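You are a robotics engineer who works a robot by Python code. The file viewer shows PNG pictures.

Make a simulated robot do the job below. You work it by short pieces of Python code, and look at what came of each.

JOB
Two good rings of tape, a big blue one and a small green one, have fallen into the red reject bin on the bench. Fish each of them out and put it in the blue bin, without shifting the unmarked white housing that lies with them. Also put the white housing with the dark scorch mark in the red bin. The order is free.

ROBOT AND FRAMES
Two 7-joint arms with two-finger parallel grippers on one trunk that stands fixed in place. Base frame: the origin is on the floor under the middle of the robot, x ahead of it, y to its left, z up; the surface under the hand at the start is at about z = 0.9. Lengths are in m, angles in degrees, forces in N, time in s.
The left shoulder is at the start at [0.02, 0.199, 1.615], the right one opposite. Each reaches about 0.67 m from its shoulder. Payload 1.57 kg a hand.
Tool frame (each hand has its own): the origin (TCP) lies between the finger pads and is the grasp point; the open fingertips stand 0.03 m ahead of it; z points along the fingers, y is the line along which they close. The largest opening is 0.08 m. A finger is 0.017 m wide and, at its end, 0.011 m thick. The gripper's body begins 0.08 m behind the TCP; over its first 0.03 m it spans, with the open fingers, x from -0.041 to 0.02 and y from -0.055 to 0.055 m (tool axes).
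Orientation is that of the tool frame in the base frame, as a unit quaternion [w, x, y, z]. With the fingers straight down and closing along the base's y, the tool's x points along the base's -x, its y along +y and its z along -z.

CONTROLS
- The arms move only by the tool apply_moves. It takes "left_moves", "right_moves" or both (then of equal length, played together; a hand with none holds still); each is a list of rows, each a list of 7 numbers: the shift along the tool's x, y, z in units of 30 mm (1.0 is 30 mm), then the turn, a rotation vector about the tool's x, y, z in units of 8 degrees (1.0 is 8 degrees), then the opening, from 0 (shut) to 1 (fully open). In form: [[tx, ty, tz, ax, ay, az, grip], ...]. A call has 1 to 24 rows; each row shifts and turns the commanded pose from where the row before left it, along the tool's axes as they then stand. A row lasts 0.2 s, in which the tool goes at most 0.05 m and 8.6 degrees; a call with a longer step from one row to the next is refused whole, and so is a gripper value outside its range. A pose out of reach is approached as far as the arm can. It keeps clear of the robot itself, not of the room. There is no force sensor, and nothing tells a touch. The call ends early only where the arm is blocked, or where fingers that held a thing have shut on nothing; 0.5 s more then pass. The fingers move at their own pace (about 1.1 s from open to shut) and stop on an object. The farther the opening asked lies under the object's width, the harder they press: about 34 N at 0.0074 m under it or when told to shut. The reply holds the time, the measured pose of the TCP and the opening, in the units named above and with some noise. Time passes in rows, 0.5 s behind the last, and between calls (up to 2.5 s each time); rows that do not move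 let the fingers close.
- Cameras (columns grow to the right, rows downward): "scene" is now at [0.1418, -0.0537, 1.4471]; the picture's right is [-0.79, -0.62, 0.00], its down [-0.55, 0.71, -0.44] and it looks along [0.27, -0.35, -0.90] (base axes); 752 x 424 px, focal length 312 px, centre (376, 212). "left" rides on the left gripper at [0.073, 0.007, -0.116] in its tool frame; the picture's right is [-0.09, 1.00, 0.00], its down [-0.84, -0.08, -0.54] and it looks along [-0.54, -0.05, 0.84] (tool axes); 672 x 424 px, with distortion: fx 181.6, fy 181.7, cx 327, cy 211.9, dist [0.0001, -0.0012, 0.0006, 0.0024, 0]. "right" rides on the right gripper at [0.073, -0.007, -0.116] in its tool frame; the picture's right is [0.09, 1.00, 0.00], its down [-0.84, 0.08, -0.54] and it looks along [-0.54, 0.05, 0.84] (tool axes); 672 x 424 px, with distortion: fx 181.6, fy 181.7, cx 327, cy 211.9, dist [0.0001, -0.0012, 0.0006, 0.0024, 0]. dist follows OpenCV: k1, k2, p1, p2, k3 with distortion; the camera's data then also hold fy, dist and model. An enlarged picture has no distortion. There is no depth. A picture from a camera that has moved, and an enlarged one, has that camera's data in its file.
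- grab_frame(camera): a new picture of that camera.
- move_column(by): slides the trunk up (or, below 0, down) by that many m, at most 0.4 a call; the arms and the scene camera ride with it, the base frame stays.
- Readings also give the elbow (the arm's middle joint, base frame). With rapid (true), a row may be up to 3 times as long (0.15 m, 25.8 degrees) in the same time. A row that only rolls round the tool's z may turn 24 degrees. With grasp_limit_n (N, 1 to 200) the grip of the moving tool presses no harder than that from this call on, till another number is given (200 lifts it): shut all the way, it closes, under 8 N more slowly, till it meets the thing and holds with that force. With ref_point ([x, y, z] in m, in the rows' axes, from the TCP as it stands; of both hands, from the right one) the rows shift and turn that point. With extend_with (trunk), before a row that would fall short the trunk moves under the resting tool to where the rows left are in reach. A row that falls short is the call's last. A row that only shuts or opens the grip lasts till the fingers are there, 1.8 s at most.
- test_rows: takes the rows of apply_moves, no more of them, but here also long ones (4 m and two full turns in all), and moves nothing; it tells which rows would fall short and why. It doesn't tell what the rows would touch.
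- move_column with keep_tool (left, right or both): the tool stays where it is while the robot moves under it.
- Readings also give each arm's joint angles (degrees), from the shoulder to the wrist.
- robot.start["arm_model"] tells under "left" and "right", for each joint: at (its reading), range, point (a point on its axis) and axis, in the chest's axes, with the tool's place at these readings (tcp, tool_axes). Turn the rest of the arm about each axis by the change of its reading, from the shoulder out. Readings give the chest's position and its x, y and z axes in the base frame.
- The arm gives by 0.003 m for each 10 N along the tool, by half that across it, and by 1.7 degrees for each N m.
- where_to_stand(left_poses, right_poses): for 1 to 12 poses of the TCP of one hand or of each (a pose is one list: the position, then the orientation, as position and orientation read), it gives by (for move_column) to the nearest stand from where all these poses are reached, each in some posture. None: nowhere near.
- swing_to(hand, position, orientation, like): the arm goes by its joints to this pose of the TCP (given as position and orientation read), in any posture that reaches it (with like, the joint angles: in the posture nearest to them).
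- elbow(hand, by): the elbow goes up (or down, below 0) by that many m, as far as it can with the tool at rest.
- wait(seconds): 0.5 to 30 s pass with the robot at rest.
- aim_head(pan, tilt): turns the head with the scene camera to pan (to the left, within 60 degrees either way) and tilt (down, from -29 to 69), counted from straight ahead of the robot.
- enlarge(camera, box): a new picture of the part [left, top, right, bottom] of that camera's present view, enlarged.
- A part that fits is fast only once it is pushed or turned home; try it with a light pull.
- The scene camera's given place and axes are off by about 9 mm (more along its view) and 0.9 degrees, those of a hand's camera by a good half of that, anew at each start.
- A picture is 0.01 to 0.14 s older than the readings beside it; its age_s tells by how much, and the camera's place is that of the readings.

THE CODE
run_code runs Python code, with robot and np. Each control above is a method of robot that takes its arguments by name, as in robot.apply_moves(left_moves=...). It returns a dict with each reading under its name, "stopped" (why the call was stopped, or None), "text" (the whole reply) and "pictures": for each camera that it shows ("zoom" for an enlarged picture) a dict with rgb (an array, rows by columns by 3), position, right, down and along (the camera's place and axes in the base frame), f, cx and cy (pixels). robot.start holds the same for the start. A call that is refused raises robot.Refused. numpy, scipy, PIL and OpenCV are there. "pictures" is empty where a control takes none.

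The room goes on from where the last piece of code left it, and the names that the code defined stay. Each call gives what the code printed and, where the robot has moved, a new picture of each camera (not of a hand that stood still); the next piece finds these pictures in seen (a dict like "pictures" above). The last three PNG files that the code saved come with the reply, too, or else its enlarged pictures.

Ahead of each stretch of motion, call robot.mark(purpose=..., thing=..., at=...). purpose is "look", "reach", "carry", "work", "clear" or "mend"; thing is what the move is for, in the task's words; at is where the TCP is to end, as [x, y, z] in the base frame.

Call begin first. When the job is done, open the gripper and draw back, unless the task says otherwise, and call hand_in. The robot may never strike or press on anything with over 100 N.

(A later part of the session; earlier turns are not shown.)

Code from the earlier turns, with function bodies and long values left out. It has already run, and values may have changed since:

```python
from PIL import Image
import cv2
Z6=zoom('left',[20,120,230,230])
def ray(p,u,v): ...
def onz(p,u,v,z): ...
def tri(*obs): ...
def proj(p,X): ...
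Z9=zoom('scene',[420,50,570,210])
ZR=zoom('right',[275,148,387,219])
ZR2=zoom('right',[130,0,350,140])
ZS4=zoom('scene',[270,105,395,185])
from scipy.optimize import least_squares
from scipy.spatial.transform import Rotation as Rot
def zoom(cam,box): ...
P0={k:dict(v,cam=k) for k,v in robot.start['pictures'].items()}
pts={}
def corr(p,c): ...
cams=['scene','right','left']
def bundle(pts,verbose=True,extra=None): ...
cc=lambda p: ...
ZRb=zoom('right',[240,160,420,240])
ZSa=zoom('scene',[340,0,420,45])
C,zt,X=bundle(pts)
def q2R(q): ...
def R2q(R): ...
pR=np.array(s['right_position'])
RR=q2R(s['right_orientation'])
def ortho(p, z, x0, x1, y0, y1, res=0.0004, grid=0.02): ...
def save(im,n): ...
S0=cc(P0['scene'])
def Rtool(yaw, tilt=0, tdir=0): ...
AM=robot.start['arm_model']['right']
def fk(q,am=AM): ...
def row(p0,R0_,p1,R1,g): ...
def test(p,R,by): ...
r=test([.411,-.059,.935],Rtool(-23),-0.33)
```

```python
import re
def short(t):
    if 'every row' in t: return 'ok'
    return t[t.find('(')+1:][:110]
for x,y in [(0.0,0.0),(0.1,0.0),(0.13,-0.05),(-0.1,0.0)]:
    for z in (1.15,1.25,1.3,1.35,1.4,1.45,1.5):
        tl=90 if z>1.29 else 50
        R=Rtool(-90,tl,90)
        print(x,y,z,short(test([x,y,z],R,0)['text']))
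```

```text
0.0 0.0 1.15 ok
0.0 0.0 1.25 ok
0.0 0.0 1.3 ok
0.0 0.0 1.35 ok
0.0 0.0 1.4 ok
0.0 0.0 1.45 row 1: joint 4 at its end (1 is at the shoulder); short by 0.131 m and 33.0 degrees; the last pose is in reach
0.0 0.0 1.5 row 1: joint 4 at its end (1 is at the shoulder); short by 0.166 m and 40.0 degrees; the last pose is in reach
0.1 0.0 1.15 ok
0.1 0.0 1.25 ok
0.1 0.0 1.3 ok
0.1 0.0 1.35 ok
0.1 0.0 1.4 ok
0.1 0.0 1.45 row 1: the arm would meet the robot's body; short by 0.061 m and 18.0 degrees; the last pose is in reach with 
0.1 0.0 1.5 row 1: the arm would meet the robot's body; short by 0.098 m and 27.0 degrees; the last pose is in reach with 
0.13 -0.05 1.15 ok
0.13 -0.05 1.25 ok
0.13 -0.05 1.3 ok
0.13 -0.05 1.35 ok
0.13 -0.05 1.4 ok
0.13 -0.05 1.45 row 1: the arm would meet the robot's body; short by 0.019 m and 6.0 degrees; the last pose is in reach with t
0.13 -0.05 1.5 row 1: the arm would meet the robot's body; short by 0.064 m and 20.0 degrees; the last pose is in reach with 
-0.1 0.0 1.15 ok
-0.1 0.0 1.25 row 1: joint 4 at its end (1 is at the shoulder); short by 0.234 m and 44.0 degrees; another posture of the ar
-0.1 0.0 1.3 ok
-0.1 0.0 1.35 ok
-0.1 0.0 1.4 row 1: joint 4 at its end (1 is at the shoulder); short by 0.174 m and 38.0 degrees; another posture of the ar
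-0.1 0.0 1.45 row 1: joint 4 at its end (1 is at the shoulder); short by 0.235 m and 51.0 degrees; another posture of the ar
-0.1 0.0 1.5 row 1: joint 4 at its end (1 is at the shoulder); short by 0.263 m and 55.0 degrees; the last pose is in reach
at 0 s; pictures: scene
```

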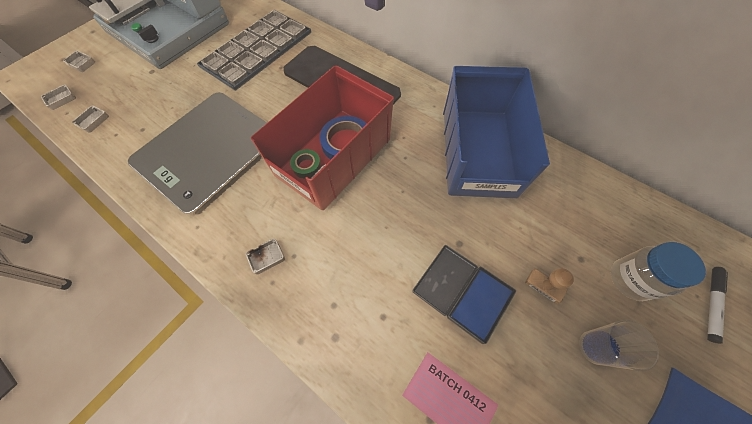

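```python
def testseq(seq,by=0,p=None,R=None):
    p=pR if p is None else p; R=RR if R is None else R
    rows=[]
    for p1,R1 in seq:
        p1=np.array(p1)-[0,0,by]; rows.append(row(p,R,p1,R1,0.4)); p,R=p1,R1
    return robot.test_rows(right_moves=rows)['text']
b1,b2,bf=X['bb1'],X['bb2'],X['bf1']
bu=(bf-b1)[:2];print(np.linalg.norm(bu),np.degrees(np.arctan2(bu[1],bu[0])));bu/=np.linalg.norm(bu)
bv=(b1-b2)[:2];print(np.linalg.norm(bv),np.degrees(np.arctan2(bv[1],bv[0])));bv=np.array([bu[1],-bu[0]])
b0=(b1+b2)[:2]/2
BB=lambda u,v,z: np.r_[b0+u*bu+v*bv,z]
print(BB(0.127,0,0),BB(0.18,0,0))
for by in (-0.35,-0.37):
    seq=[([.316,-.327,1.125],Rtool(0)),([.434,-.316,1.08],Rtool(35)),([.434,-.316,.943],Rtool(35)),([.434,-.30,1.09],Rtool(35)),(BB(.127,0,1.09),Rtool(34)),(BB(.127,0,.944),Rtool(34)),(BB(.127,0,1.08),Rtool(34)),
     ([.47,-.274,1.08],Rtool(-30,5,-10)),([.478,-.274,.94],Rtool(-30,5,-10)),([.47,-.274,1.09],Rtool(-30,5,-10)),(BB(.18,0,1.09),Rtool(-56,5,-36)),(BB(.18,0,.94),Rtool(-56,5,-36)),(BB(.18,0,1.08),Rtool(-56,5,-36)),([.411,-.059,1.03],Rtool(-23)),([.411,-.059,.935],Rtool(-23)),([.411,-.1,1.08],Rtool(-23)),([.445,-.345,1.08],Rtool(0)),([.445,-.345,.938],Rtool(0))]
    print(by,testseq(seq,by))
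# the body at further places
for x,y in [(-0.1,-0.1),(0,-0.1),(-0.05,0.05),(0.05,0.05)]:
    print(x,y,[ (z,short(test([x,y,z],Rtool(-90,70,90),0)['text'])[:40]) for z in (1.25,1.3,1.35)])
```

```text
0.2292742148451763 123.9105286832792
0.14351211548229212 33.00246569249107
[ 0.20713611 -0.49850528  0.        ] [ 0.17756754 -0.45452007  0.        ]
-0.35 every row is in reach
-0.37 right hand would fall short: row 1 (row 1: the arm would meet the robot's body; short by 0.016 m and 0.0 degrees; another posture of the arm reaches the last pose; with extend_with the robot looks for a place from which the rows are in reach)
-0.1 -0.1 [(1.25, 'ok'), (1.3, 'row 1: joint 1, 6 at its end (1 is at th'), (1.35, 'row 1: joint 3, 5 at its end (1 is at th')]
0 -0.1 [(1.25, 'ok'), (1.3, 'ok'), (1.35, 'ok')]
-0.05 0.05 [(1.25, 'ok'), (1.3, 'ok'), (1.35, 'row 1: joint 4 at its end (1 is at the s')]
0.05 0.05 [(1.25, 'ok'), (1.3, 'ok'), (1.35, "row 1: the arm would meet the robot's bo")]
at 0 s; pictures: scene
```

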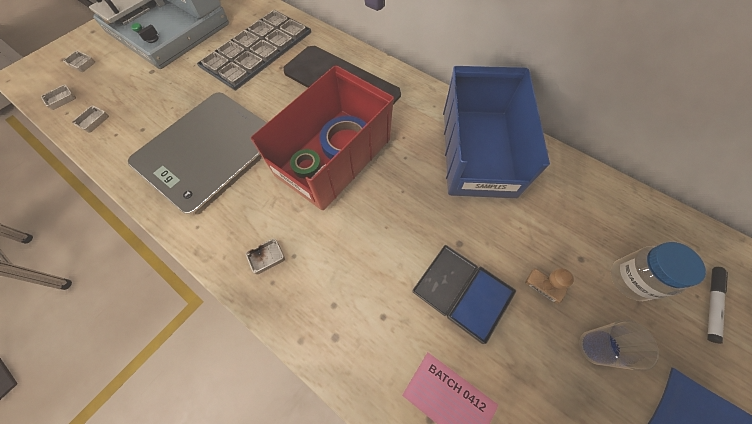

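```python
robot.mark(purpose='reach',thing='big blue ring of tape',at=[0.434,-0.316,0.943])
r=robot.move_column(by=-0.2);print(r['text'])
last=r
A1=zoom('right',[255,170,435,285])
A2=zoom('right',[380,120,560,240])
A3=zoom('right',[220,10,480,180])
A4=zoom('scene',[130,0,430,170])
A5=zoom('scene',[130,150,480,350])
```

```text
time_s: 3.1
left_position: [0.3972, 0.2956, 1.1281]
left_orientation: [0.0, 0.0, 1.0, 0.0]
left_width: 0.08
left_joint angles: [61.3, 47.0, -60.6, 75.1, 69.6, -92.1, 22.7]
left_elbow: [0.1798, 0.3566, 1.3377]
right_position: [0.3168, -0.3274, 1.1149]
right_orientation: [0.0, 0.0, 1.0, -0.001]
right_width: 0.0799
right_joint angles: [29.0, 58.5, -29.6, 100.1, 63.6, -97.6, 24.0]
right_elbow: [0.1065, -0.3967, 1.3075]
trunk travel left (down, up): [-0.79, 0.45]
chest position: [-0.0004, 0.0004, 1.4153]
chest axes: [[1.0, 0.0, 0.0], [0.0, 1.0, 0.0], [0.0, 0.0, 1.0]]
head pan, tilt: [-52.0, 63.8]
at 3 s; pictures: scene, right, left, 091_zoom.png, 092_zoom.png, 093_zoom.png
```

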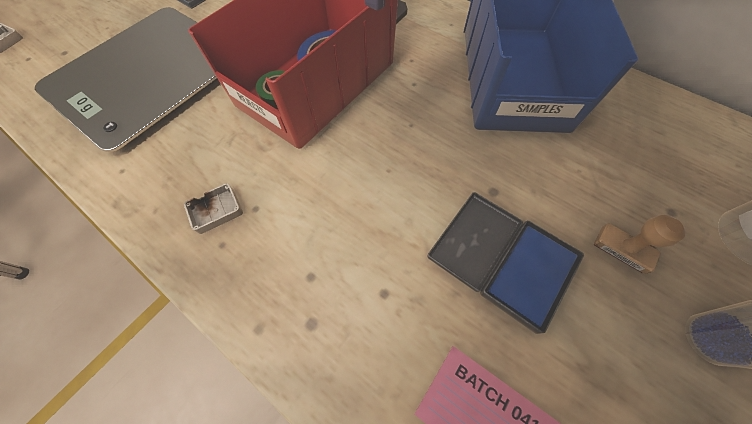

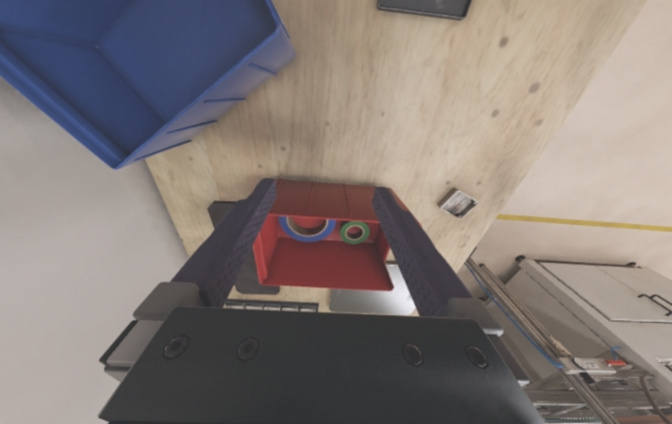

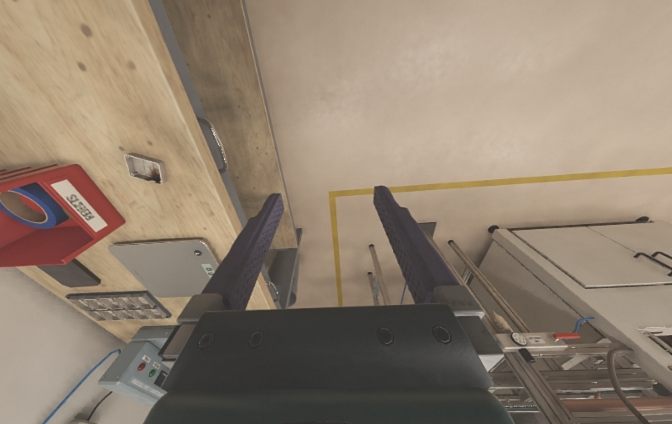

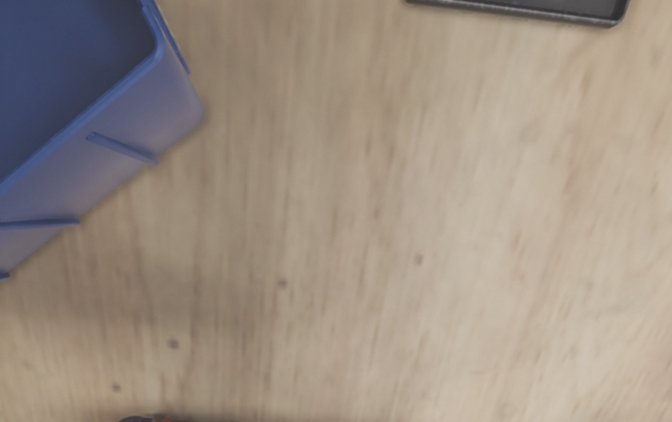

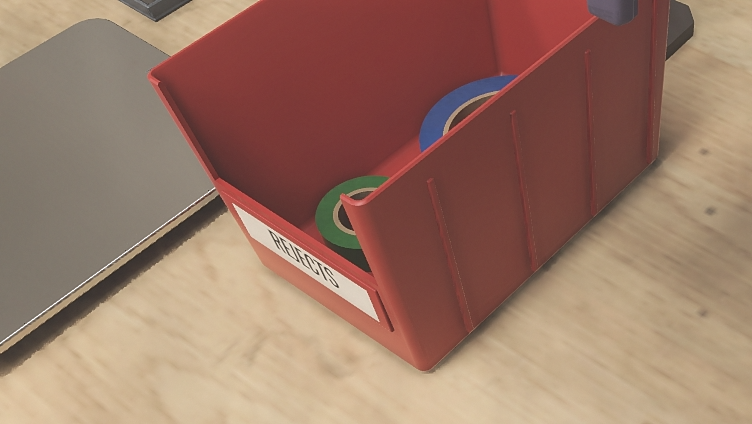

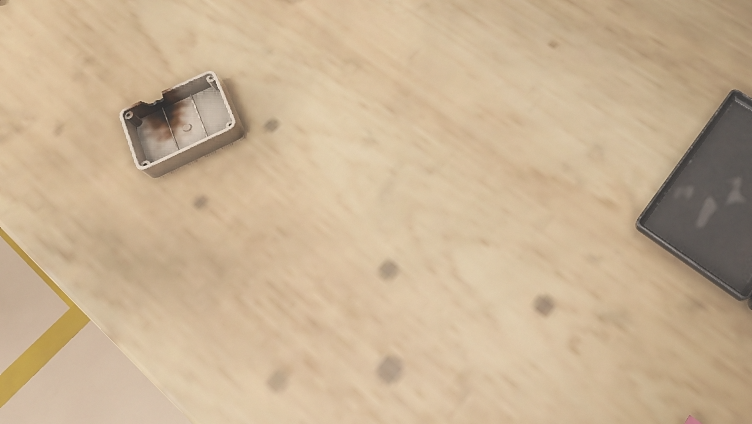

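```python
def knot(cam,W,rad=0.012):
    p=dict(robot.grab_frame(camera=cam)['pictures'][cam],cam=cam)
    if (W-p['position'])@p['along']<0.02: return None
    u,v=proj(cc(p),W);H,Wd=p['rgb'].shape[:2]
    if not(15<u<Wd-15 and 15<v<H-15): return None
    hw,hh=Wd/8,H/8
    u=np.clip(u,hw,Wd-hw);v=np.clip(v,hh,H-hh)
    z=zoom(cam,[int(u-hw),int(v-hh),int(u+hw),int(v+hh)]);q=cc(z)
    res=0.0003;xs=np.arange(-0.02,0.02,res)
    Yg,Xg=np.meshgrid(xs,xs)
    D=np.stack([Xg+W[0],Yg+W[1],np.full_like(Xg,W[2])],-1)-q['position']
    zz=D@q['along'];uu=q['cx']+q['f']*(D@q['right'])/zz;vv=q['cy']+q['f']*(D@q['down'])/zz
    im=cv2.remap(np.ascontiguousarray(z['rgb']),uu.astype(np.float32),vv.astype(np.float32),cv2.INTER_LINEAR,borderMode=cv2.BORDER_REPLICATE)
    g=cv2.GaussianBlur(im.astype(float).mean(2),(0,0),2)
    m=np.hypot(Xg,Yg)<rad;bg=np.median(g);i=np.unravel_index(np.argmin(np.where(m,g,999)),g.shape)
    n,lab=cv2.connectedComponents((g<(bg+g[i])/2).astype(np.uint8));b=lab==lab[i]
    Wc=W+[Xg[b].mean(),Yg[b].mean(),0]
    im=im.copy();cv2.drawMarker(im,(int((Yg[b].mean()+0.02)/res),int((Xg[b].mean()+0.02)/res)),(255,0,0),0,8)
    return (z,*proj(q,Wc)),im,(Wc-W)*1000
def addknots(lst,fn='k.png'):
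    ims=[];out=[]
    for cam,n in lst:
        k=knot(cam,X[n])
        if k is None: print(cam,n,'out');continue
        print(cam,n,k[2].round(1));ims.append(k[1]);out.append((n,k[0]))
    while len(ims)%7: ims.append(ims[0]*0)
    save(np.vstack([np.hstack(ims[i:i+7]) for i in range(0,len(ims),7)]),fn)
    return out
new=addknots([('right','t_k%d'%i) for i in (1,2,4,5,6,7,8,9)]+[('scene','t_k%d'%i) for i in (1,2,4,5,6,7,8,9)]+[('left','t_k%d'%i) for i in (2,5,6)])
save(A1['rgb'],'a1.png');save(A2['rgb'],'a2.png')
```

```text
right t_k1 [1.1 0.5 0. ]
right t_k2 [ 0.2 -0.1  0. ]
right t_k4 [ 0.9 -0.5  0. ]
right t_k5 [ 1.  -0.9  0. ]
right t_k6 [ 0.7 -0.8  0. ]
right t_k7 [ 0.5 -0.3  0. ]
right t_k8 [0.2 0.4 0. ]
right t_k9 [0.1 0.5 0. ]
scene t_k1 [0.4 0.7 0. ]
scene t_k2 [-0.2  0.5  0. ]
scene t_k4 [-0.5  0.2  0. ]
scene t_k5 [-0.1  0.2  0. ]
scene t_k6 [-0.2 -0.1  0. ]
scene t_k7 [-0.2 -0.6  0. ]
scene t_k8 [ 0.  -0.6  0. ]
scene t_k9 [-0.3 -0.4  0. ]
left t_k2 [ 1.  -0.4  0. ]
left t_k5 [ 0.5 -1.1  0. ]
left t_k6 [ 0.7 -1.4  0. ]
at 3 s; pictures: k.png, a1.png, a2.png
```

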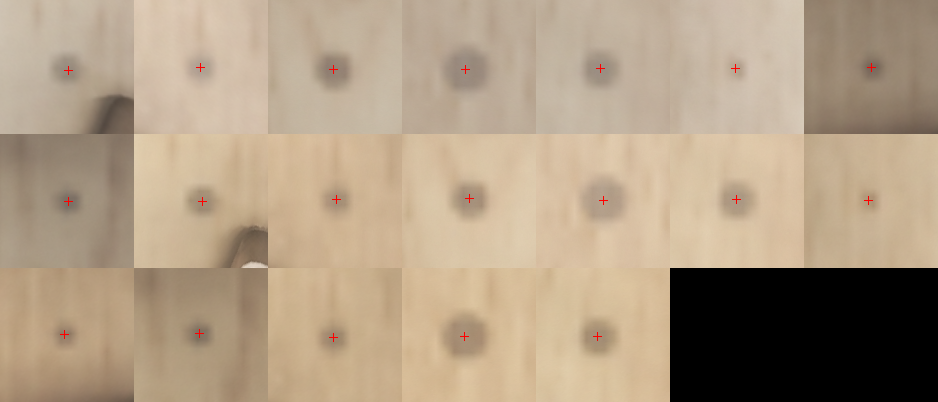

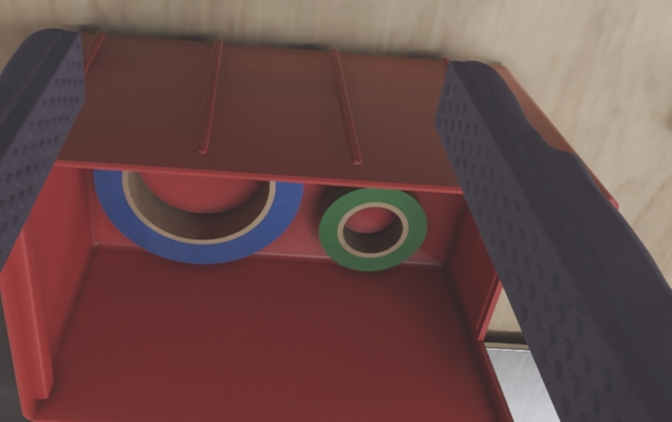

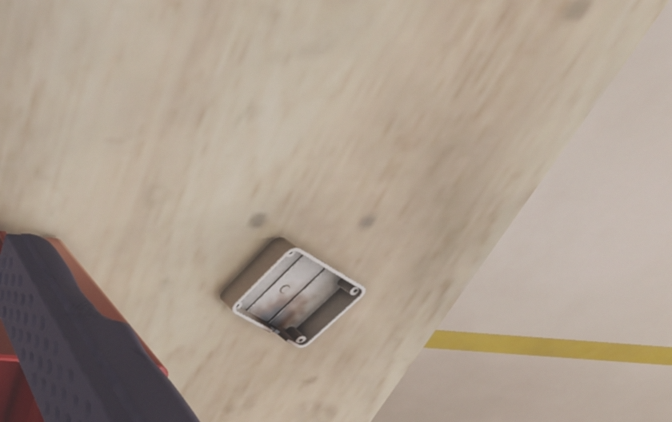

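```python
for n,o in new: pts[n].append(o)
C,zt,X=bundle(pts,False);print(zt,C)
r=robot.aim_head(pan=-45,tilt=15);print(r['stopped'],r['head pan, tilt'])
G1=dict(robot.grab_frame(camera='scene')['pictures']['scene'],cam='scene');print(G1['position'])
save(G1['rgb'],'g1.png')
robot.mark(purpose='reach',thing='big blue ring of tape',at=[0.434,-0.316,0.943])
r=robot.move_column(by=-0.15,keep_tool='right');print(r['text']);last=r
```

```text
0.902114364859036 {'scene': array([ 0.00447736,  0.00197743, -0.02302929, -0.00375512, -0.01135212,
        0.01426145]), 'right': array([-0.00124781,  0.00197486,  0.00746888, -0.00105193, -0.00060068,
        0.01061407]), 'left': array([ 0.0006339 , -0.00092682, -0.00077881,  0.001975  , -0.00369587,
       -0.01087499])}
None [-45.0, 15.0]
[ 0.1749 -0.075   1.3263]
time_s: 7.4
left_position: [0.3963, 0.2954, 0.978]
left_orientation: [0.0, 0.0, 1.0, 0.0]
left_width: 0.08
left_joint angles: [60.5, 46.7, -59.8, 75.0, 68.9, -92.1, 22.6]
left_elbow: [0.186, 0.3612, 1.1898]
right_position: [0.3163, -0.3279, 1.116]
right_orientation: [0.0, 0.0, 1.0, -0.001]
right_width: 0.0799
right_joint angles: [63.5, 65.5, -41.6, 102.7, 84.1, -115.5, 31.2]
right_elbow: [0.1346, -0.4099, 1.2336]
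trunk travel left (down, up): [-0.64, 0.6]
chest position: [0.0002, 0.0004, 1.2666]
chest axes: [[1.0, 0.0, 0.0], [0.0, 1.0, 0.0], [0.0, 0.0, 1.0]]
head pan, tilt: [-45.0, 15.0]
at 7 s; pictures: scene, left, g1.png
```

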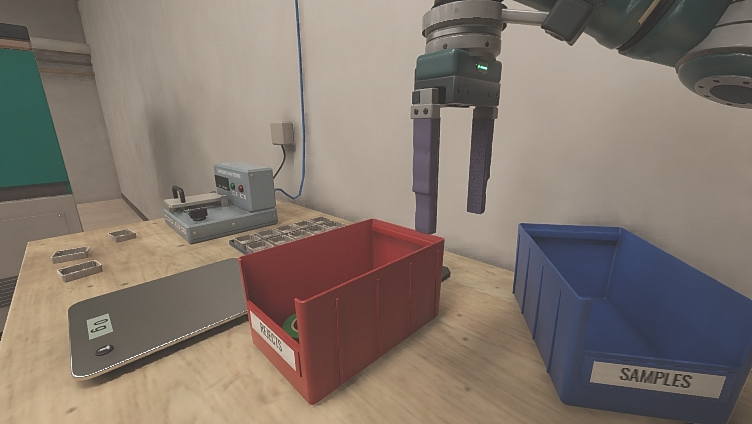

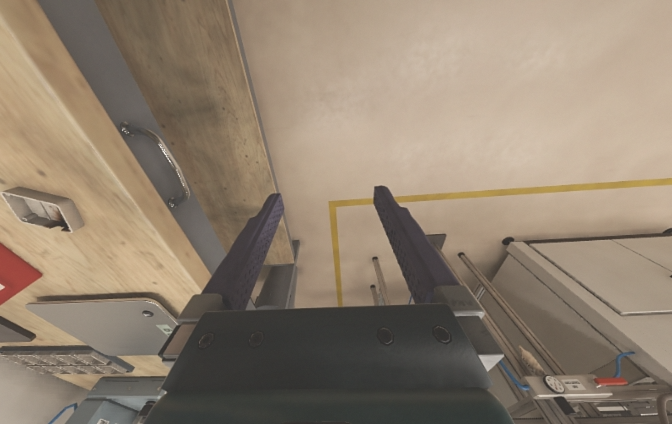

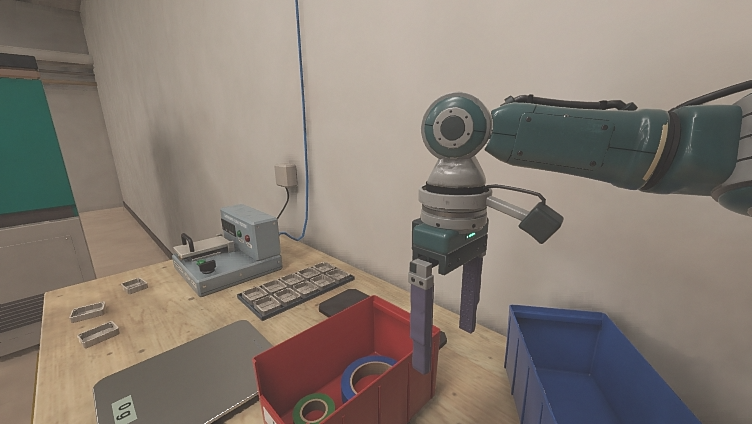

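```python
G2=dict(robot.grab_frame(camera='scene')['pictures']['scene'],cam='scene')
pT=np.array(last['right_position']);RT=q2R(last['right_orientation'])
for n,a,b in [('camlow',(541,244),(571,45)),('camin',(520,224),(542,26)),('tip+y',(422,374),(427,234)),('tip-y',(470,333),(480,214))]:
    W,e=tri((cc(G1),*a),(cc(G2),*b));print(n,(RT.T@(W-pT)).round(4),e)
print('rim',tri((cc(G1),374,296),(cc(G2),372,219)),tri((cc(G1),253,358),(cc(G2),239,258)))
print(proj(cc(G2),X['rb+x']),proj(cc(G2),X['rb-x']),proj(cc(G2),X['bb1']),proj(cc(G2),X['bb2']))
G3=zoom('scene',[330,0,640,240])
# circle fits from the edge between cardboard and tape
def ringedge(p,ctr,R,color,span=0.006):
    q=cc(p);im=p['rgb'].astype(np.float32);out=[]
    f={'blue':lambda c:(c[:,2]-c[:,0]),'green':lambda c:(c[:,1]-c[:,0])}[color]
    rs=np.linspace(R-span,R+span,61)
    for a in np.radians(np.arange(0,360,6)):
        uv=np.array([proj(q,[ctr[0]+r_*np.cos(a),ctr[1]+r_*np.sin(a),ctr[2]]) for r_ in rs]).astype(np.float32)
        if uv.min()<1 or uv[:,0].max()>im.shape[1]-2 or uv[:,1].max()>im.shape[0]-2: continue
        c=cv2.remap(im,uv[None,:,0],uv[None,:,1],cv2.INTER_LINEAR)[0];v=f(c)
        if v[-8:].min()<(35 if color=='blue' else 12) or v.min()>-10: continue
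        k=np.where(v<0)[0].max();k0=max(k-7,0)
        if c[k0,1]/c[k0,0]<0.72: continue
        th=(v[k0]+v[-5:].mean())/2;k=np.where(v<th)[0].max()
        if k>=60: continue
        t=(th-v[k])/(v[k+1]-v[k]);out.append(uv[k]+t*(uv[k+1]-uv[k]))
    return out
def fitring(ps,ctr,R,color):
    E=[(cc(p),ringedge(p,ctr,R,color)) for p in ps]
    f=lambda v:[np.linalg.norm(onz(q,*uv,v[2])[:2]-v[:2])-v[3] for q,e in E for uv in e]
    so=least_squares(f,np.r_[ctr,R],loss='soft_l1',f_scale=0.0003)
    print(color,so.x.round(4),[len(e) for q,e in E],'rms',np.sqrt(np.mean(so.fun**2)).round(5));return so.x
blue=fitring([ZR,ZS4,A1,Z6],[.461,-.3545,.931],.041,'blue')
green=fitring([ZR,ZS4,A1],[.4895,-.254,.925],.02,'green')
save(G3['rgb'],'g3.png')
save(ortho(cc(ZR),blue[2],0.37,0.55,-0.44,-0.17),'o1.png')
```

```text
camlow [ 8.410e-02 -1.000e-04 -1.189e-01] [0.0012, 0.0012]
camin [ 0.0663  0.0047 -0.1337] [0.0001, 0.0001]
tip+y [0.006  0.0539 0.0251] [0.0006, 0.0006]
tip-y [ 0.0074 -0.0384  0.026 ] [0.0007, 0.0007]
rim (array([ 0.5291, -0.4169,  1.0294]), [0.0004, 0.0004]) (array([ 0.5348, -0.1914,  1.0271]), [0.0002, 0.0002])
[373.63085444 219.08919228] [444.05018281 238.54410052] [519.78022051 223.40892228] [621.64011178 226.17972304]
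blue [ 0.4622 -0.3549  0.9318  0.0413] [47, 35, 31, 60] rms 0.00027
green [ 0.4906 -0.2547  0.9257  0.0206] [60, 60, 60] rms 0.0002
at 7 s; pictures: g3.png, o1.png
```

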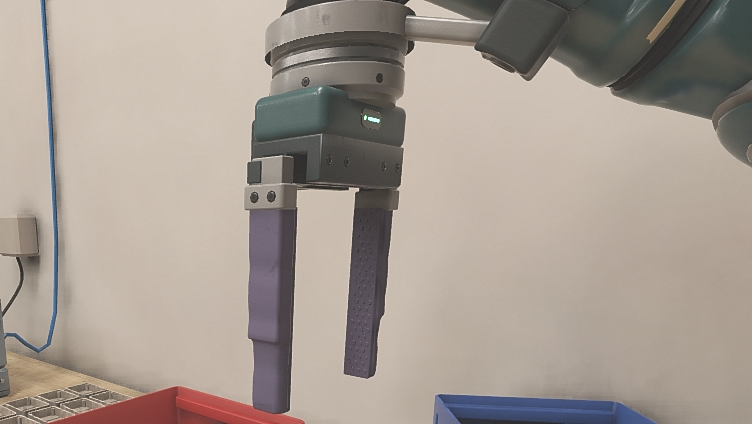

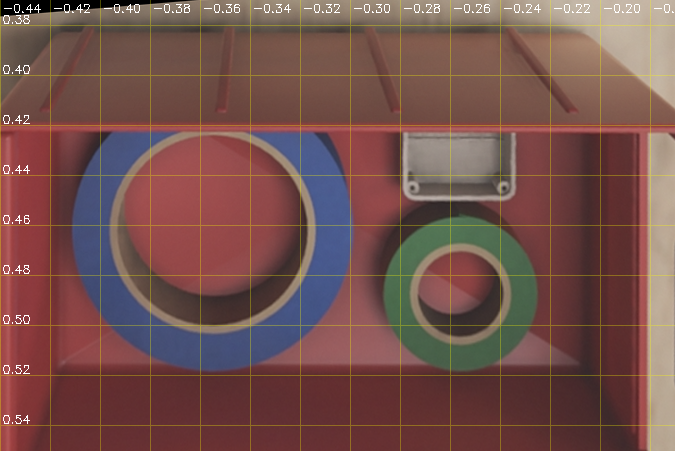

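```python
from scipy.spatial.transform import Slerp
def cur(): return np.array(last['right_position']),q2R(last['right_orientation'])
grip=1.0
def plan(wps,vmax=0.042,wmax=7.5,acc=0.014,blend=0.04,vend=0.004,v0=0.004,start=None):
    # wps: (position, R, grip); corners are rounded
    p,R=cur() if start is None else start
    P=np.array([p]+[np.array(w[0],float) for w in wps]);Rs=Rot.from_matrix([R]+[w[1] for w in wps]);G=[grip]+[w[2] for w in wps]
    n=len(P)-1;sl=Slerp(np.arange(n+1),Rs);L=np.linalg.norm(np.diff(P,axis=0),axis=1)+1e-9
    ts=np.linspace(0,n,200*n+1);Q=np.array([np.interp(ts,np.arange(n+1),P[:,k]) for k in range(3)]).T
    bl=blend if hasattr(blend,'__len__') else [blend]*n
    for i in range(1,n):
        a=min(bl[i-1]/L[i-1],0.5);b=min(bl[i-1]/L[i],0.5);m=(ts>=i-a)&(ts<=i+b)
        u=np.where(ts[m]<i,0.5*(ts[m]-i+a)/a,0.5+0.5*(ts[m]-i)/b)[:,None]
        Q[m]=(1-u)**2*(P[i]+a*(P[i-1]-P[i]))+2*u*(1-u)*P[i]+u**2*(P[i]+b*(P[i+1]-P[i]))
    RQ=sl(ts);da=np.degrees((RQ[:-1].inv()*RQ[1:]).magnitude())
    ds=np.maximum(np.linalg.norm(np.diff(Q,axis=0),axis=1),da/wmax*vmax)+1e-9;S=np.r_[0,np.cumsum(ds)];Sm=(S[1:]+S[:-1])/2
    v=np.minimum(vmax,np.minimum(np.sqrt(v0**2+2*acc*Sm),np.sqrt(vend**2+2*acc*0.6*(S[-1]-Sm))))
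    T=np.r_[0,np.cumsum(ds/v)];N=int(np.ceil(T[-1]));tk=np.interp(np.linspace(0,T[-1],N+1)[1:],T,ts)
    rows=[];poses=[]
    for t in tk:
        p1=np.array([np.interp(t,ts,Q[:,k]) for k in range(3)]);R1=sl(min(t,n)).as_matrix();g=float(np.clip(np.interp(t,np.arange(n+1),G),0,1))
        rows.append(row(p,R,p1,R1,g));poses.append((p1,R1,g));p,R=p1,R1
    return rows,poses
def show(r): print(r['stopped'],r['time_s'],r['right_position'],np.degrees(Rot.from_matrix(q2R(r['right_orientation'])@np.diag([-1.,1,-1])).as_rotvec()).round(1),r['right_width'],r['right_joint angles'],r['right_elbow'],r['chest position'])
def play(rows,**kw):
    global last,grip
    assert len(rows)<=24,len(rows)
    t=robot.test_rows(right_moves=rows)['text']
    assert 'every row' in t,t
    last=robot.apply_moves(right_moves=rows,**kw);grip=rows[-1][6];show(last);return last
def rad(phi): return np.array([np.cos(np.radians(phi)),np.sin(np.radians(phi))])
gb=blue[:2]+0.047*rad(120);print(gb)
rows,poses=plan([(np.r_[gb,1.085],Rtool(30),0.4),(np.r_[gb,1.02],Rtool(30),0.4)],blend=0.03)
for p,R,g in poses: print(p.round(3),round(g,2))
robot.mark(purpose='reach',thing='big blue ring of tape',at=[float(gb[0]),float(gb[1]),0.942])
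r=play(rows)
B1=zoom('right',[215,90,445,235])
```

```text
[ 0.43866328 -0.31415414]
[ 0.324 -0.327  1.114] 0.96
[ 0.341 -0.325  1.11 ] 0.88
[ 0.368 -0.322  1.103] 0.75
[ 0.397 -0.319  1.095] 0.6
[ 0.424 -0.316  1.087] 0.46
[ 0.437 -0.314  1.067] 0.4
[ 0.439 -0.314  1.044] 0.4
[ 0.439 -0.314  1.028] 0.4
[ 0.439 -0.314  1.02 ] 0.4
None 9.6 [0.44, -0.3152, 1.0184] [ 0.2  0.1 30. ] 0.0325 [75.5, 38.8, -67.8, 51.8, 73.4, -93.1, -19.7] [0.2159, -0.3283, 1.226] [-0.0014, -0.0, 1.2658]
at 10 s; pictures: scene, right, 141_zoom.png
```

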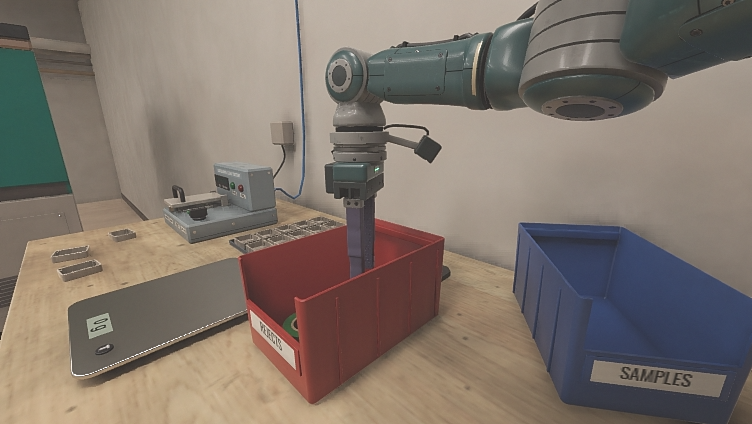

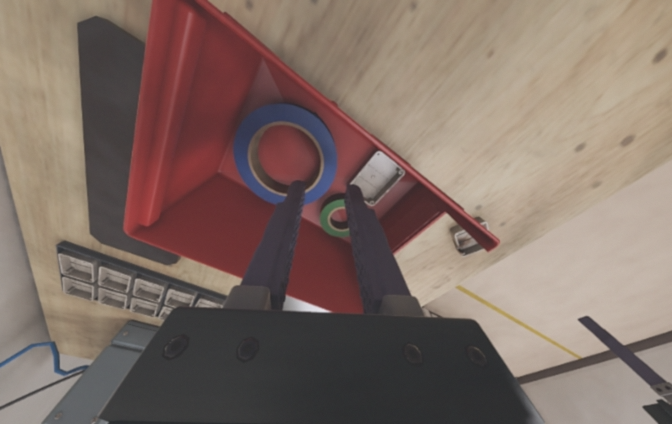

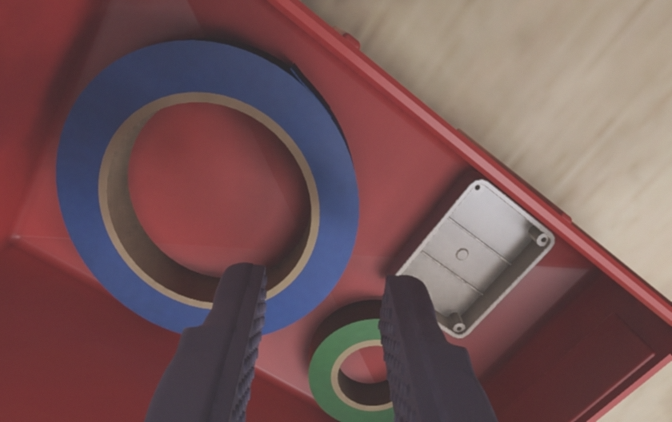

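```python
new=addknots([('right','t_k%d'%i) for i in (1,2,4,5,6,7,9)])
for n,o in new: pts[n].append(o)
pts['rfloor'].append((B1,17,238))
pts['uh1']=[(ZR,399,175),(Z6,396,184)]
pts['uh2']=[(ZR,472,180),(B1,458,328)]
C,zt,X=bundle(pts,False);print(zt,C,X['rfloor'],X['uh1'],X['uh2'],X['rb-x'])
blue=fitring([ZR,ZS4,A1,Z6,B1],blue[:3],.041,'blue')
green=fitring([ZR,ZS4,A1,B1],green[:3],.02,'green')
q=cc(B1)
E=np.array([onz(q,*uv,blue[2])[:2] for uv in ringedge(B1,blue[:3],.041,'blue')])
print('B1 only',least_squares(lambda v:np.linalg.norm(E-v[:2],axis=1)-v[2],[.46,-.355,.04]).x)
im=ortho(q,blue[2],0.37,0.55,-0.44,-0.17)
def drawf(im,p,R,w,x0,y0,res=0.0004):
    for sg in (1,-1):
        c=[p+R@[a,sg*(w/2+b),0.03] for a,b in ((-.0085,0),(.0085,0),(.0085,.012),(-.0085,.012))]
        cv2.polylines(im,[np.array([[(k[1]-y0)/res,(k[0]-x0)/res] for k in c]).round().astype(np.int32)],True,(0,255,255),1)
drawf(im,np.r_[blue[:2]+0.047*rad(120),0.942],Rtool(30),0.0325,0.37,-0.44);save(im,'o1.png')
p,R=cur()
def intool(z,u,v,zz=0.03):
    p,R=cur();o,d=ray(cc(z),u,v);o=R.T@(o-p);d=R.T@d;return (o+d*(zz-o[2])/d[2]).round(4)
print(intool(B1,265,266),intool(B1,226,265),intool(B1,387,277),intool(B1,424,281))
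```

```text
right t_k1 [-0.7  2.3  0. ]
right t_k2 [-1.3  2.4  0. ]
right t_k4 out
right t_k5 [-1.6  1.7  0. ]
right t_k6 [-1.5  1.6  0. ]
right t_k7 [-1.5  1.   0. ]
right t_k9 out
0.9039502241332752 {'scene': array([ 0.00737433,  0.00147479, -0.02412414, -0.00431365, -0.01104396,
        0.01506893]), 'right': array([-0.00183031, -0.00014921,  0.00509958, -0.00118462, -0.00142966,
        0.01165021]), 'left': array([-0.00208694, -0.00182723, -0.00325246,  0.00206816, -0.00360968,
       -0.00946581])} [ 0.5251101  -0.42027923  0.90996557] [ 0.44708222 -0.27413703  0.9213171 ] [ 0.44727012 -0.23732631  0.92023996] [ 0.38636075 -0.42660736  1.02780151]
blue [ 0.4589 -0.3562  0.9334  0.0412] [51, 37, 33, 45, 39] rms 0.00027
green [ 0.4874 -0.2561  0.9273  0.0205] [60, 60, 60, 30] rms 0.00019
B1 only [ 0.45899925 -0.35647868  0.04132405]
[ 0.0081 -0.0196  0.03  ] [ 0.0075 -0.0308  0.03  ] [0.0076 0.0161 0.03  ] [0.0072 0.0272 0.03  ]
at 10 s; pictures: k.png, o1.png
```

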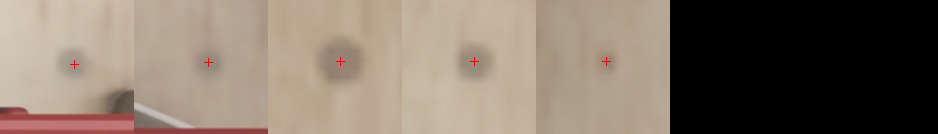

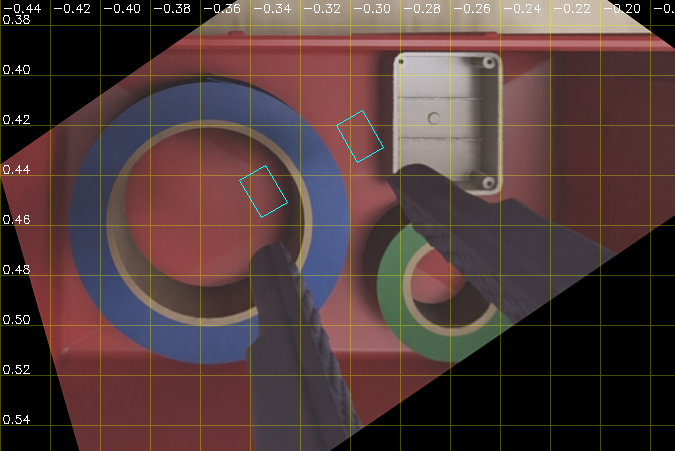

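```python
tipobs=[(A1,np.array([0.3168,-0.3274,1.1149]),q2R([0,0,1,-0.001]),0.0799,(80,32),(448,62)),(B1,*cur(),0.0323,(265,266),(387,277)),(ZRb,pR,RR,0.0799,(132,131),(509,162))]
def extra(Cm,verbose=False):
    r=[];gaps=[]
    for z,p,R,w,a,b in tipobs:
        q=corr(z,Cm[1]);T=[]
        for uv in (a,b):
            o,d=ray(q,*uv);o=R.T@(o-p);d=R.T@d;T.append(o+d*(0.0295-o[2])/d[2])
        if verbose: print(np.round(T,4))
        r+=[(T[0][1]+T[1][1])/2/0.0003,((T[0][0]+T[1][0])/2-0.008)/0.0008];gaps.append(T[1][1]-T[0][1]-w)
    r+=[(gaps[0]-gaps[1])/0.0005]
    return r
C,zt,X=bundle(pts,False,extra);print(zt,C['right'],X['rfloor'],X['rb-x']);extra([C[k] for k in cams],True)
blue=fitring([ZR,ZS4,A1,Z6,B1],blue[:3],.041,'blue')
green=fitring([ZR,ZS4,A1,B1],green[:3],.02,'green')
```

```text
0.9040633510845156 [ 0.00118232 -0.00010194  0.0058502   0.00079931 -0.00463621  0.01422388] [ 0.52316301 -0.41863155  0.90993806] [ 0.38510272 -0.42456871  1.02758744]
[[ 0.0082 -0.0424  0.0295]
 [ 0.0073  0.0408  0.0295]]
[[ 0.0088 -0.0169  0.0295]
 [ 0.0081  0.0185  0.0295]]
[[ 0.0083 -0.0432  0.0295]
 [ 0.0073  0.0408  0.0295]]
blue [ 0.4574 -0.3544  0.9336  0.0411] [49, 37, 33, 60, 39] rms 0.00027
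green [ 0.486  -0.2549  0.9276  0.0204] [60, 60, 60, 34] rms 0.00021
at 10 s; pictures: none, as the robot has not moved
```

```python
gb=np.array([0.458,-0.3548])+0.0467*rad(120);print(gb)
rows,poses=plan([(np.r_[gb,0.98],Rtool(30),0.4),(np.r_[gb,0.9455],Rtool(30),0.4)],vmax=0.02,acc=0.008,vend=0.002)
rows+=[[0,0,0,0,0,0,0.0]]
robot.mark(purpose='reach',thing='big blue ring of tape',at=[float(gb[0]),float(gb[1]),0.9455])
r=play(rows,grasp_limit_n=28)
B2=zoom('right',[150,90,490,300])
```

```text
[ 0.43465    -0.31435661]
None 12.5 [0.4338, -0.3129, 0.9461] [-0.1 -0.2 29.9] 0.018 [66.5, 36.2, -68.0, 47.1, 71.0, -82.6, -21.5] [0.2124, -0.3221, 1.1908] [-0.0014, -0.0, 1.2658]
at 13 s; pictures: scene, right, 157_zoom.png
```

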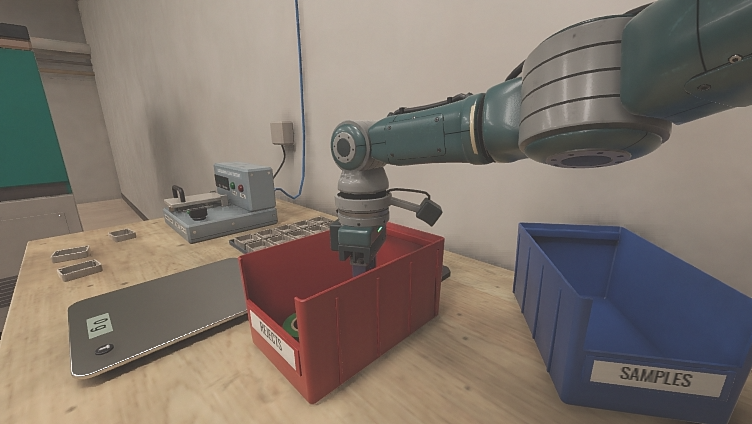

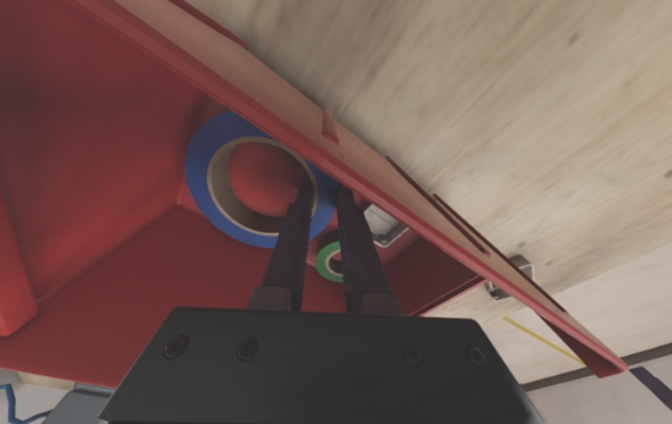

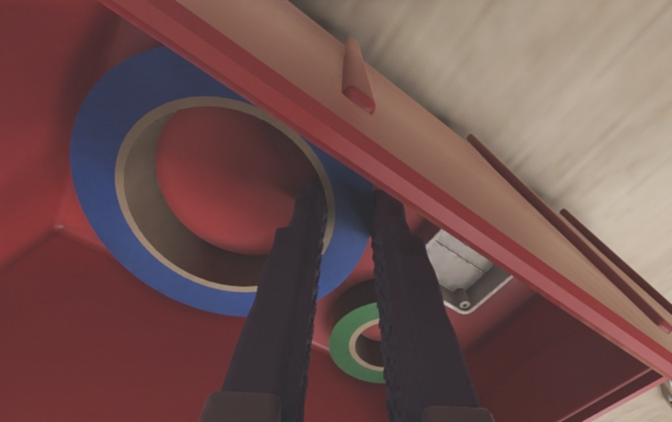

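```python
b1,b2,bf=X['bb1'],X['bb2'],X['bf1'];print(b1,b2,bf,X['bfloor'])
bu=(bf-b1)[:2];bu/=np.linalg.norm(bu);bv=np.array([bu[1],-bu[0]]);b0=(b1+b2)[:2]/2
p,R=cur();zgrasp=p[2]
tb=BB(0.126,0,1.07);print(tb)
rows,poses=plan([(p+[0,0,0.025],Rtool(30),0),(p+[0,0.02,0.075],Rtool(30),0),(np.r_[p[:2]+[0,0.018],1.10],Rtool(30),0),(np.r_[tb[:2],1.10],Rtool(34),0),(tb,Rtool(34),0)],vmax=0.036,acc=0.009,blend=[0.012,0.02,0.028,0.02])
for p_,R_,g in poses: print(p_.round(3))
robot.mark(purpose='carry',thing='big blue ring of tape',at=[float(tb[0]),float(tb[1]),0.946])
r=play(rows)
B3=zoom('right',[130,50,510,290])
```

```text
[ 0.33387075 -0.5647826   1.02863035] [ 0.21283911 -0.64217655  1.03178422] [ 0.20701911 -0.37326933  1.0303406 ] [ 0.21618937 -0.63849693  0.90982878]
[ 0.20377587 -0.49843313  1.07      ]
[ 0.434 -0.313  0.954]
[ 0.434 -0.312  0.971]
[ 0.434 -0.304  0.994]
[ 0.434 -0.294  1.026]
[ 0.434 -0.294  1.061]
[ 0.428 -0.3    1.094]
[ 0.403 -0.322  1.1  ]
[ 0.377 -0.345  1.1  ]
[ 0.351 -0.368  1.1  ]
[ 0.325 -0.392  1.1  ]
[ 0.298 -0.415  1.1  ]
[ 0.272 -0.438  1.1  ]
[ 0.248 -0.459  1.1  ]
[ 0.228 -0.477  1.1  ]
[ 0.212 -0.491  1.099]
[ 0.204 -0.498  1.088]
[ 0.204 -0.498  1.076]
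[ 0.204 -0.498  1.07 ]
None 16.5 [0.2039, -0.4992, 1.0695] [ 0.   0.5 34. ] 0.018 [70.0, 103.9, -72.0, 94.0, 94.5, -88.5, -43.2] [-0.0085, -0.4355, 1.2849] [-0.0015, 0.0001, 1.2663]
at 16 s; pictures: scene, right, 161_zoom.png
```

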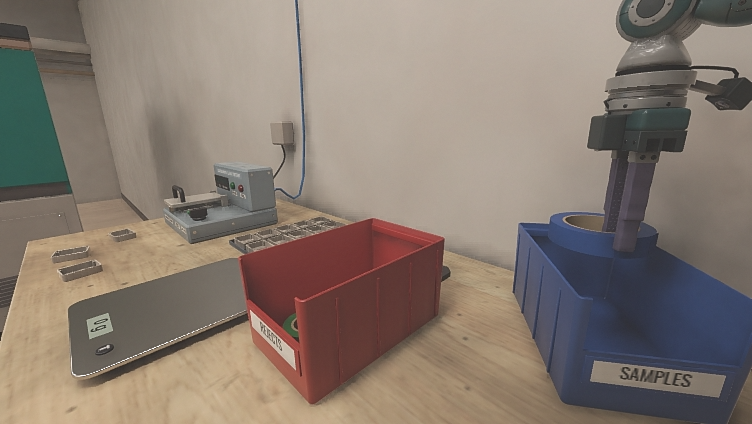

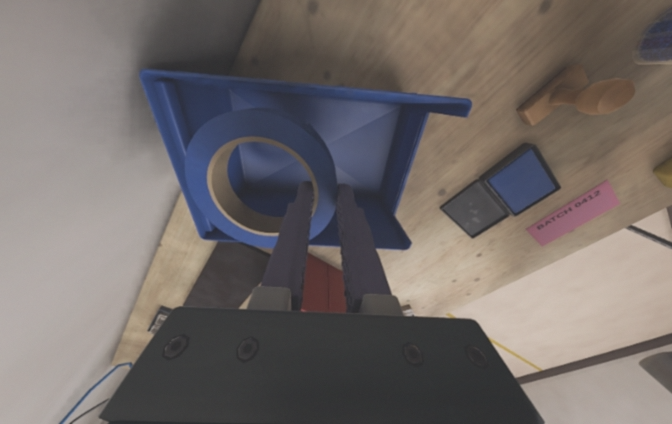

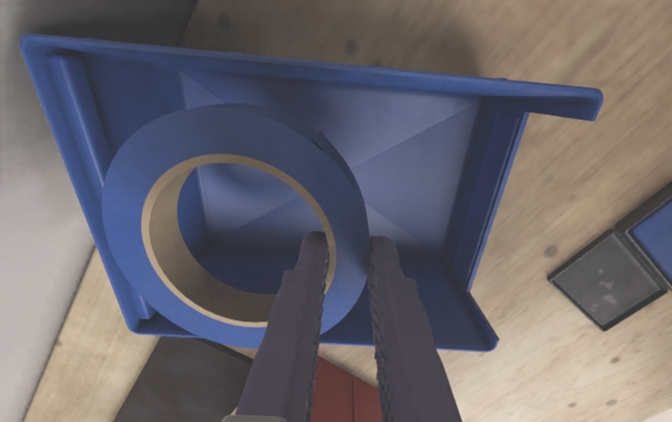

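```python
q=cc(B3)
toB=lambda W:np.array([(W[:2]-b0)@bu,(W[:2]-b0)@bv,W[2]]).round(4)
for n,uv,z in [('back near',(22,37),1.028),('back far',(133,334),1.028),('front near',(602,91),1.028),('front far',(496,351),1.028),('floor back near',(180,69),0.909),('floor front near',(480,100),0.909),('floor front far',(445,258),0.909),('floor back far',(208,240),0.909),('lip',(82,57),1.02)]:
    print(n,toB(onz(q,*uv,z)))
print(tri((cc(B3),180,69),(cc(Z9),401,168),(cc(ZR2),195,204)))
p,R=cur();zt_=p[2]-(zgrasp-blue[2])
for uv in [(103,205),(370,225),(230,103),(240,349)]: print('ring',toB(onz(q,*uv,zt_)))
```

```text
back near [-0.0049 -0.0719  1.028 ]
back far [-0.0055  0.0771  1.028 ]
front near [ 0.2247 -0.0734  1.028 ]
front far [0.2292 0.074  1.028 ]
floor back near [ 3.00e-04 -6.59e-02  9.09e-01]
floor front near [ 0.2181 -0.065   0.909 ]
floor front far [0.224  0.0671 0.909 ]
floor back far [-0.001   0.0661  0.909 ]
lip [ 0.0099 -0.0674  1.02  ]
(array([ 0.2167, -0.6385,  0.9104]), [0.0013, 0.0007, 0.0006])
ring [ 0.0257 -0.0186  1.057 ]
ring [ 0.1326 -0.0188  1.057 ]
ring [ 0.0803 -0.0585  1.057 ]
ring [0.0716 0.0561 1.057 ]
at 16 s; pictures: none, as the robot has not moved
```

```python
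tb=BB(0.124,0,zgrasp+0.0003)
rows,poses=plan([(tb,Rtool(34),0)],vmax=0.026,acc=0.008,vend=0.0015)
robot.mark(purpose='carry',thing='big blue ring of tape',at=[float(v) for v in tb])
rows+=[[0,0,0,0,0,0,0.0],[0,0,0,0,0,0,0.4]]
r=play(rows)
B4=zoom('right',[130,50,510,290])
```

```text
None 19.2 [0.2057, -0.4999, 0.9467] [-0.1 -0.3 34.4] 0.0321 [59.3, 96.0, -90.0, 86.8, 95.6, -59.5, -45.1] [0.022, -0.4412, 1.2665] [-0.0014, -0.0, 1.2663]
at 19 s; pictures: scene, right, 165_zoom.png
```

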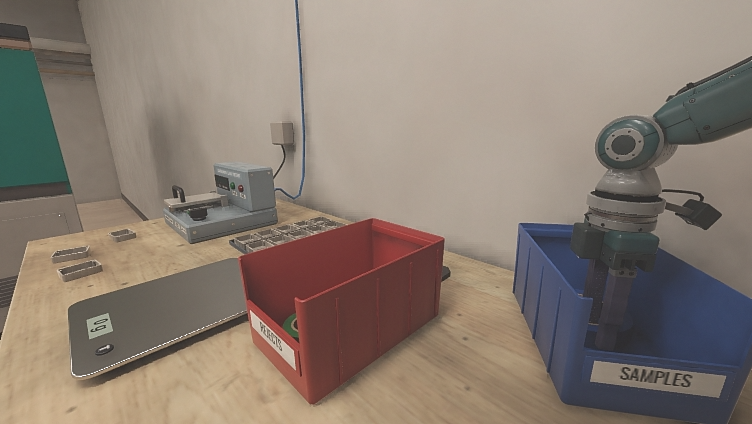

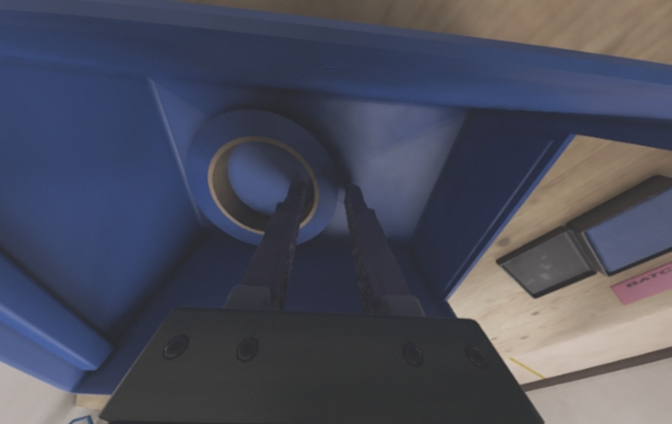

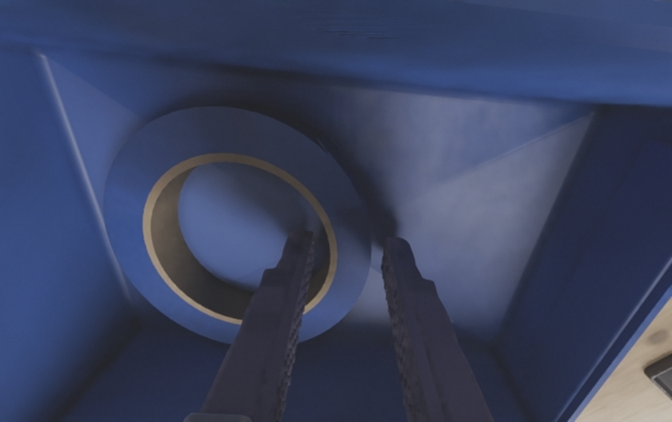

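```python
p,R=cur()
Rg=Rtool(-25,7,-25)
def greengrasp(c): return np.r_[c[:2]+0.023*rad(245),0.9205]-0.023*Rg[:,2]
gg=greengrasp(green);print(gg)
rows,poses=plan([(np.r_[p[:2],1.03],Rtool(34),0.4),(np.r_[p[:2],1.09],Rtool(30),0.4),(np.r_[gg[:2]+[-0.012,0],1.09],Rg,0.4),(np.r_[gg[:2]+[-0.003,0],0.99],Rg,0.4)],vmax=0.045,acc=0.014,blend=[0.01,0.03,0.04])
for p_,R_,g in poses: print(p_.round(3))
robot.mark(purpose='reach',thing='small green ring of tape',at=[float(v) for v in gg])
r=play(rows)
B5=zoom('right',[235,130,425,250])
```

```text
[ 0.47372669 -0.2745855   0.94332856]
[ 0.206 -0.5    0.957]
[ 0.206 -0.5    0.98 ]
[ 0.206 -0.5    1.016]
[ 0.206 -0.5    1.059]
[ 0.22  -0.487  1.089]
[ 0.251 -0.46   1.09 ]
[ 0.284 -0.431  1.09 ]
[ 0.316 -0.403  1.09 ]
[ 0.348 -0.375  1.09 ]
[ 0.38  -0.346  1.09 ]
[ 0.413 -0.318  1.09 ]
[ 0.444 -0.29   1.088]
[ 0.462 -0.276  1.066]
[ 0.467 -0.275  1.036]
[ 0.469 -0.275  1.013]
[ 0.47  -0.275  0.998]
[ 0.471 -0.275  0.99 ]
None 23.0 [0.472, -0.2763, 0.988] [ -1.4  -6.8 -25.1] 0.0321 [73.4, 31.6, -71.0, 49.8, 68.3, -83.1, 41.7] [0.2288, -0.3036, 1.2131] [-0.0014, -0.0, 1.2657]
at 23 s; pictures: scene, right, 169_zoom.png
```

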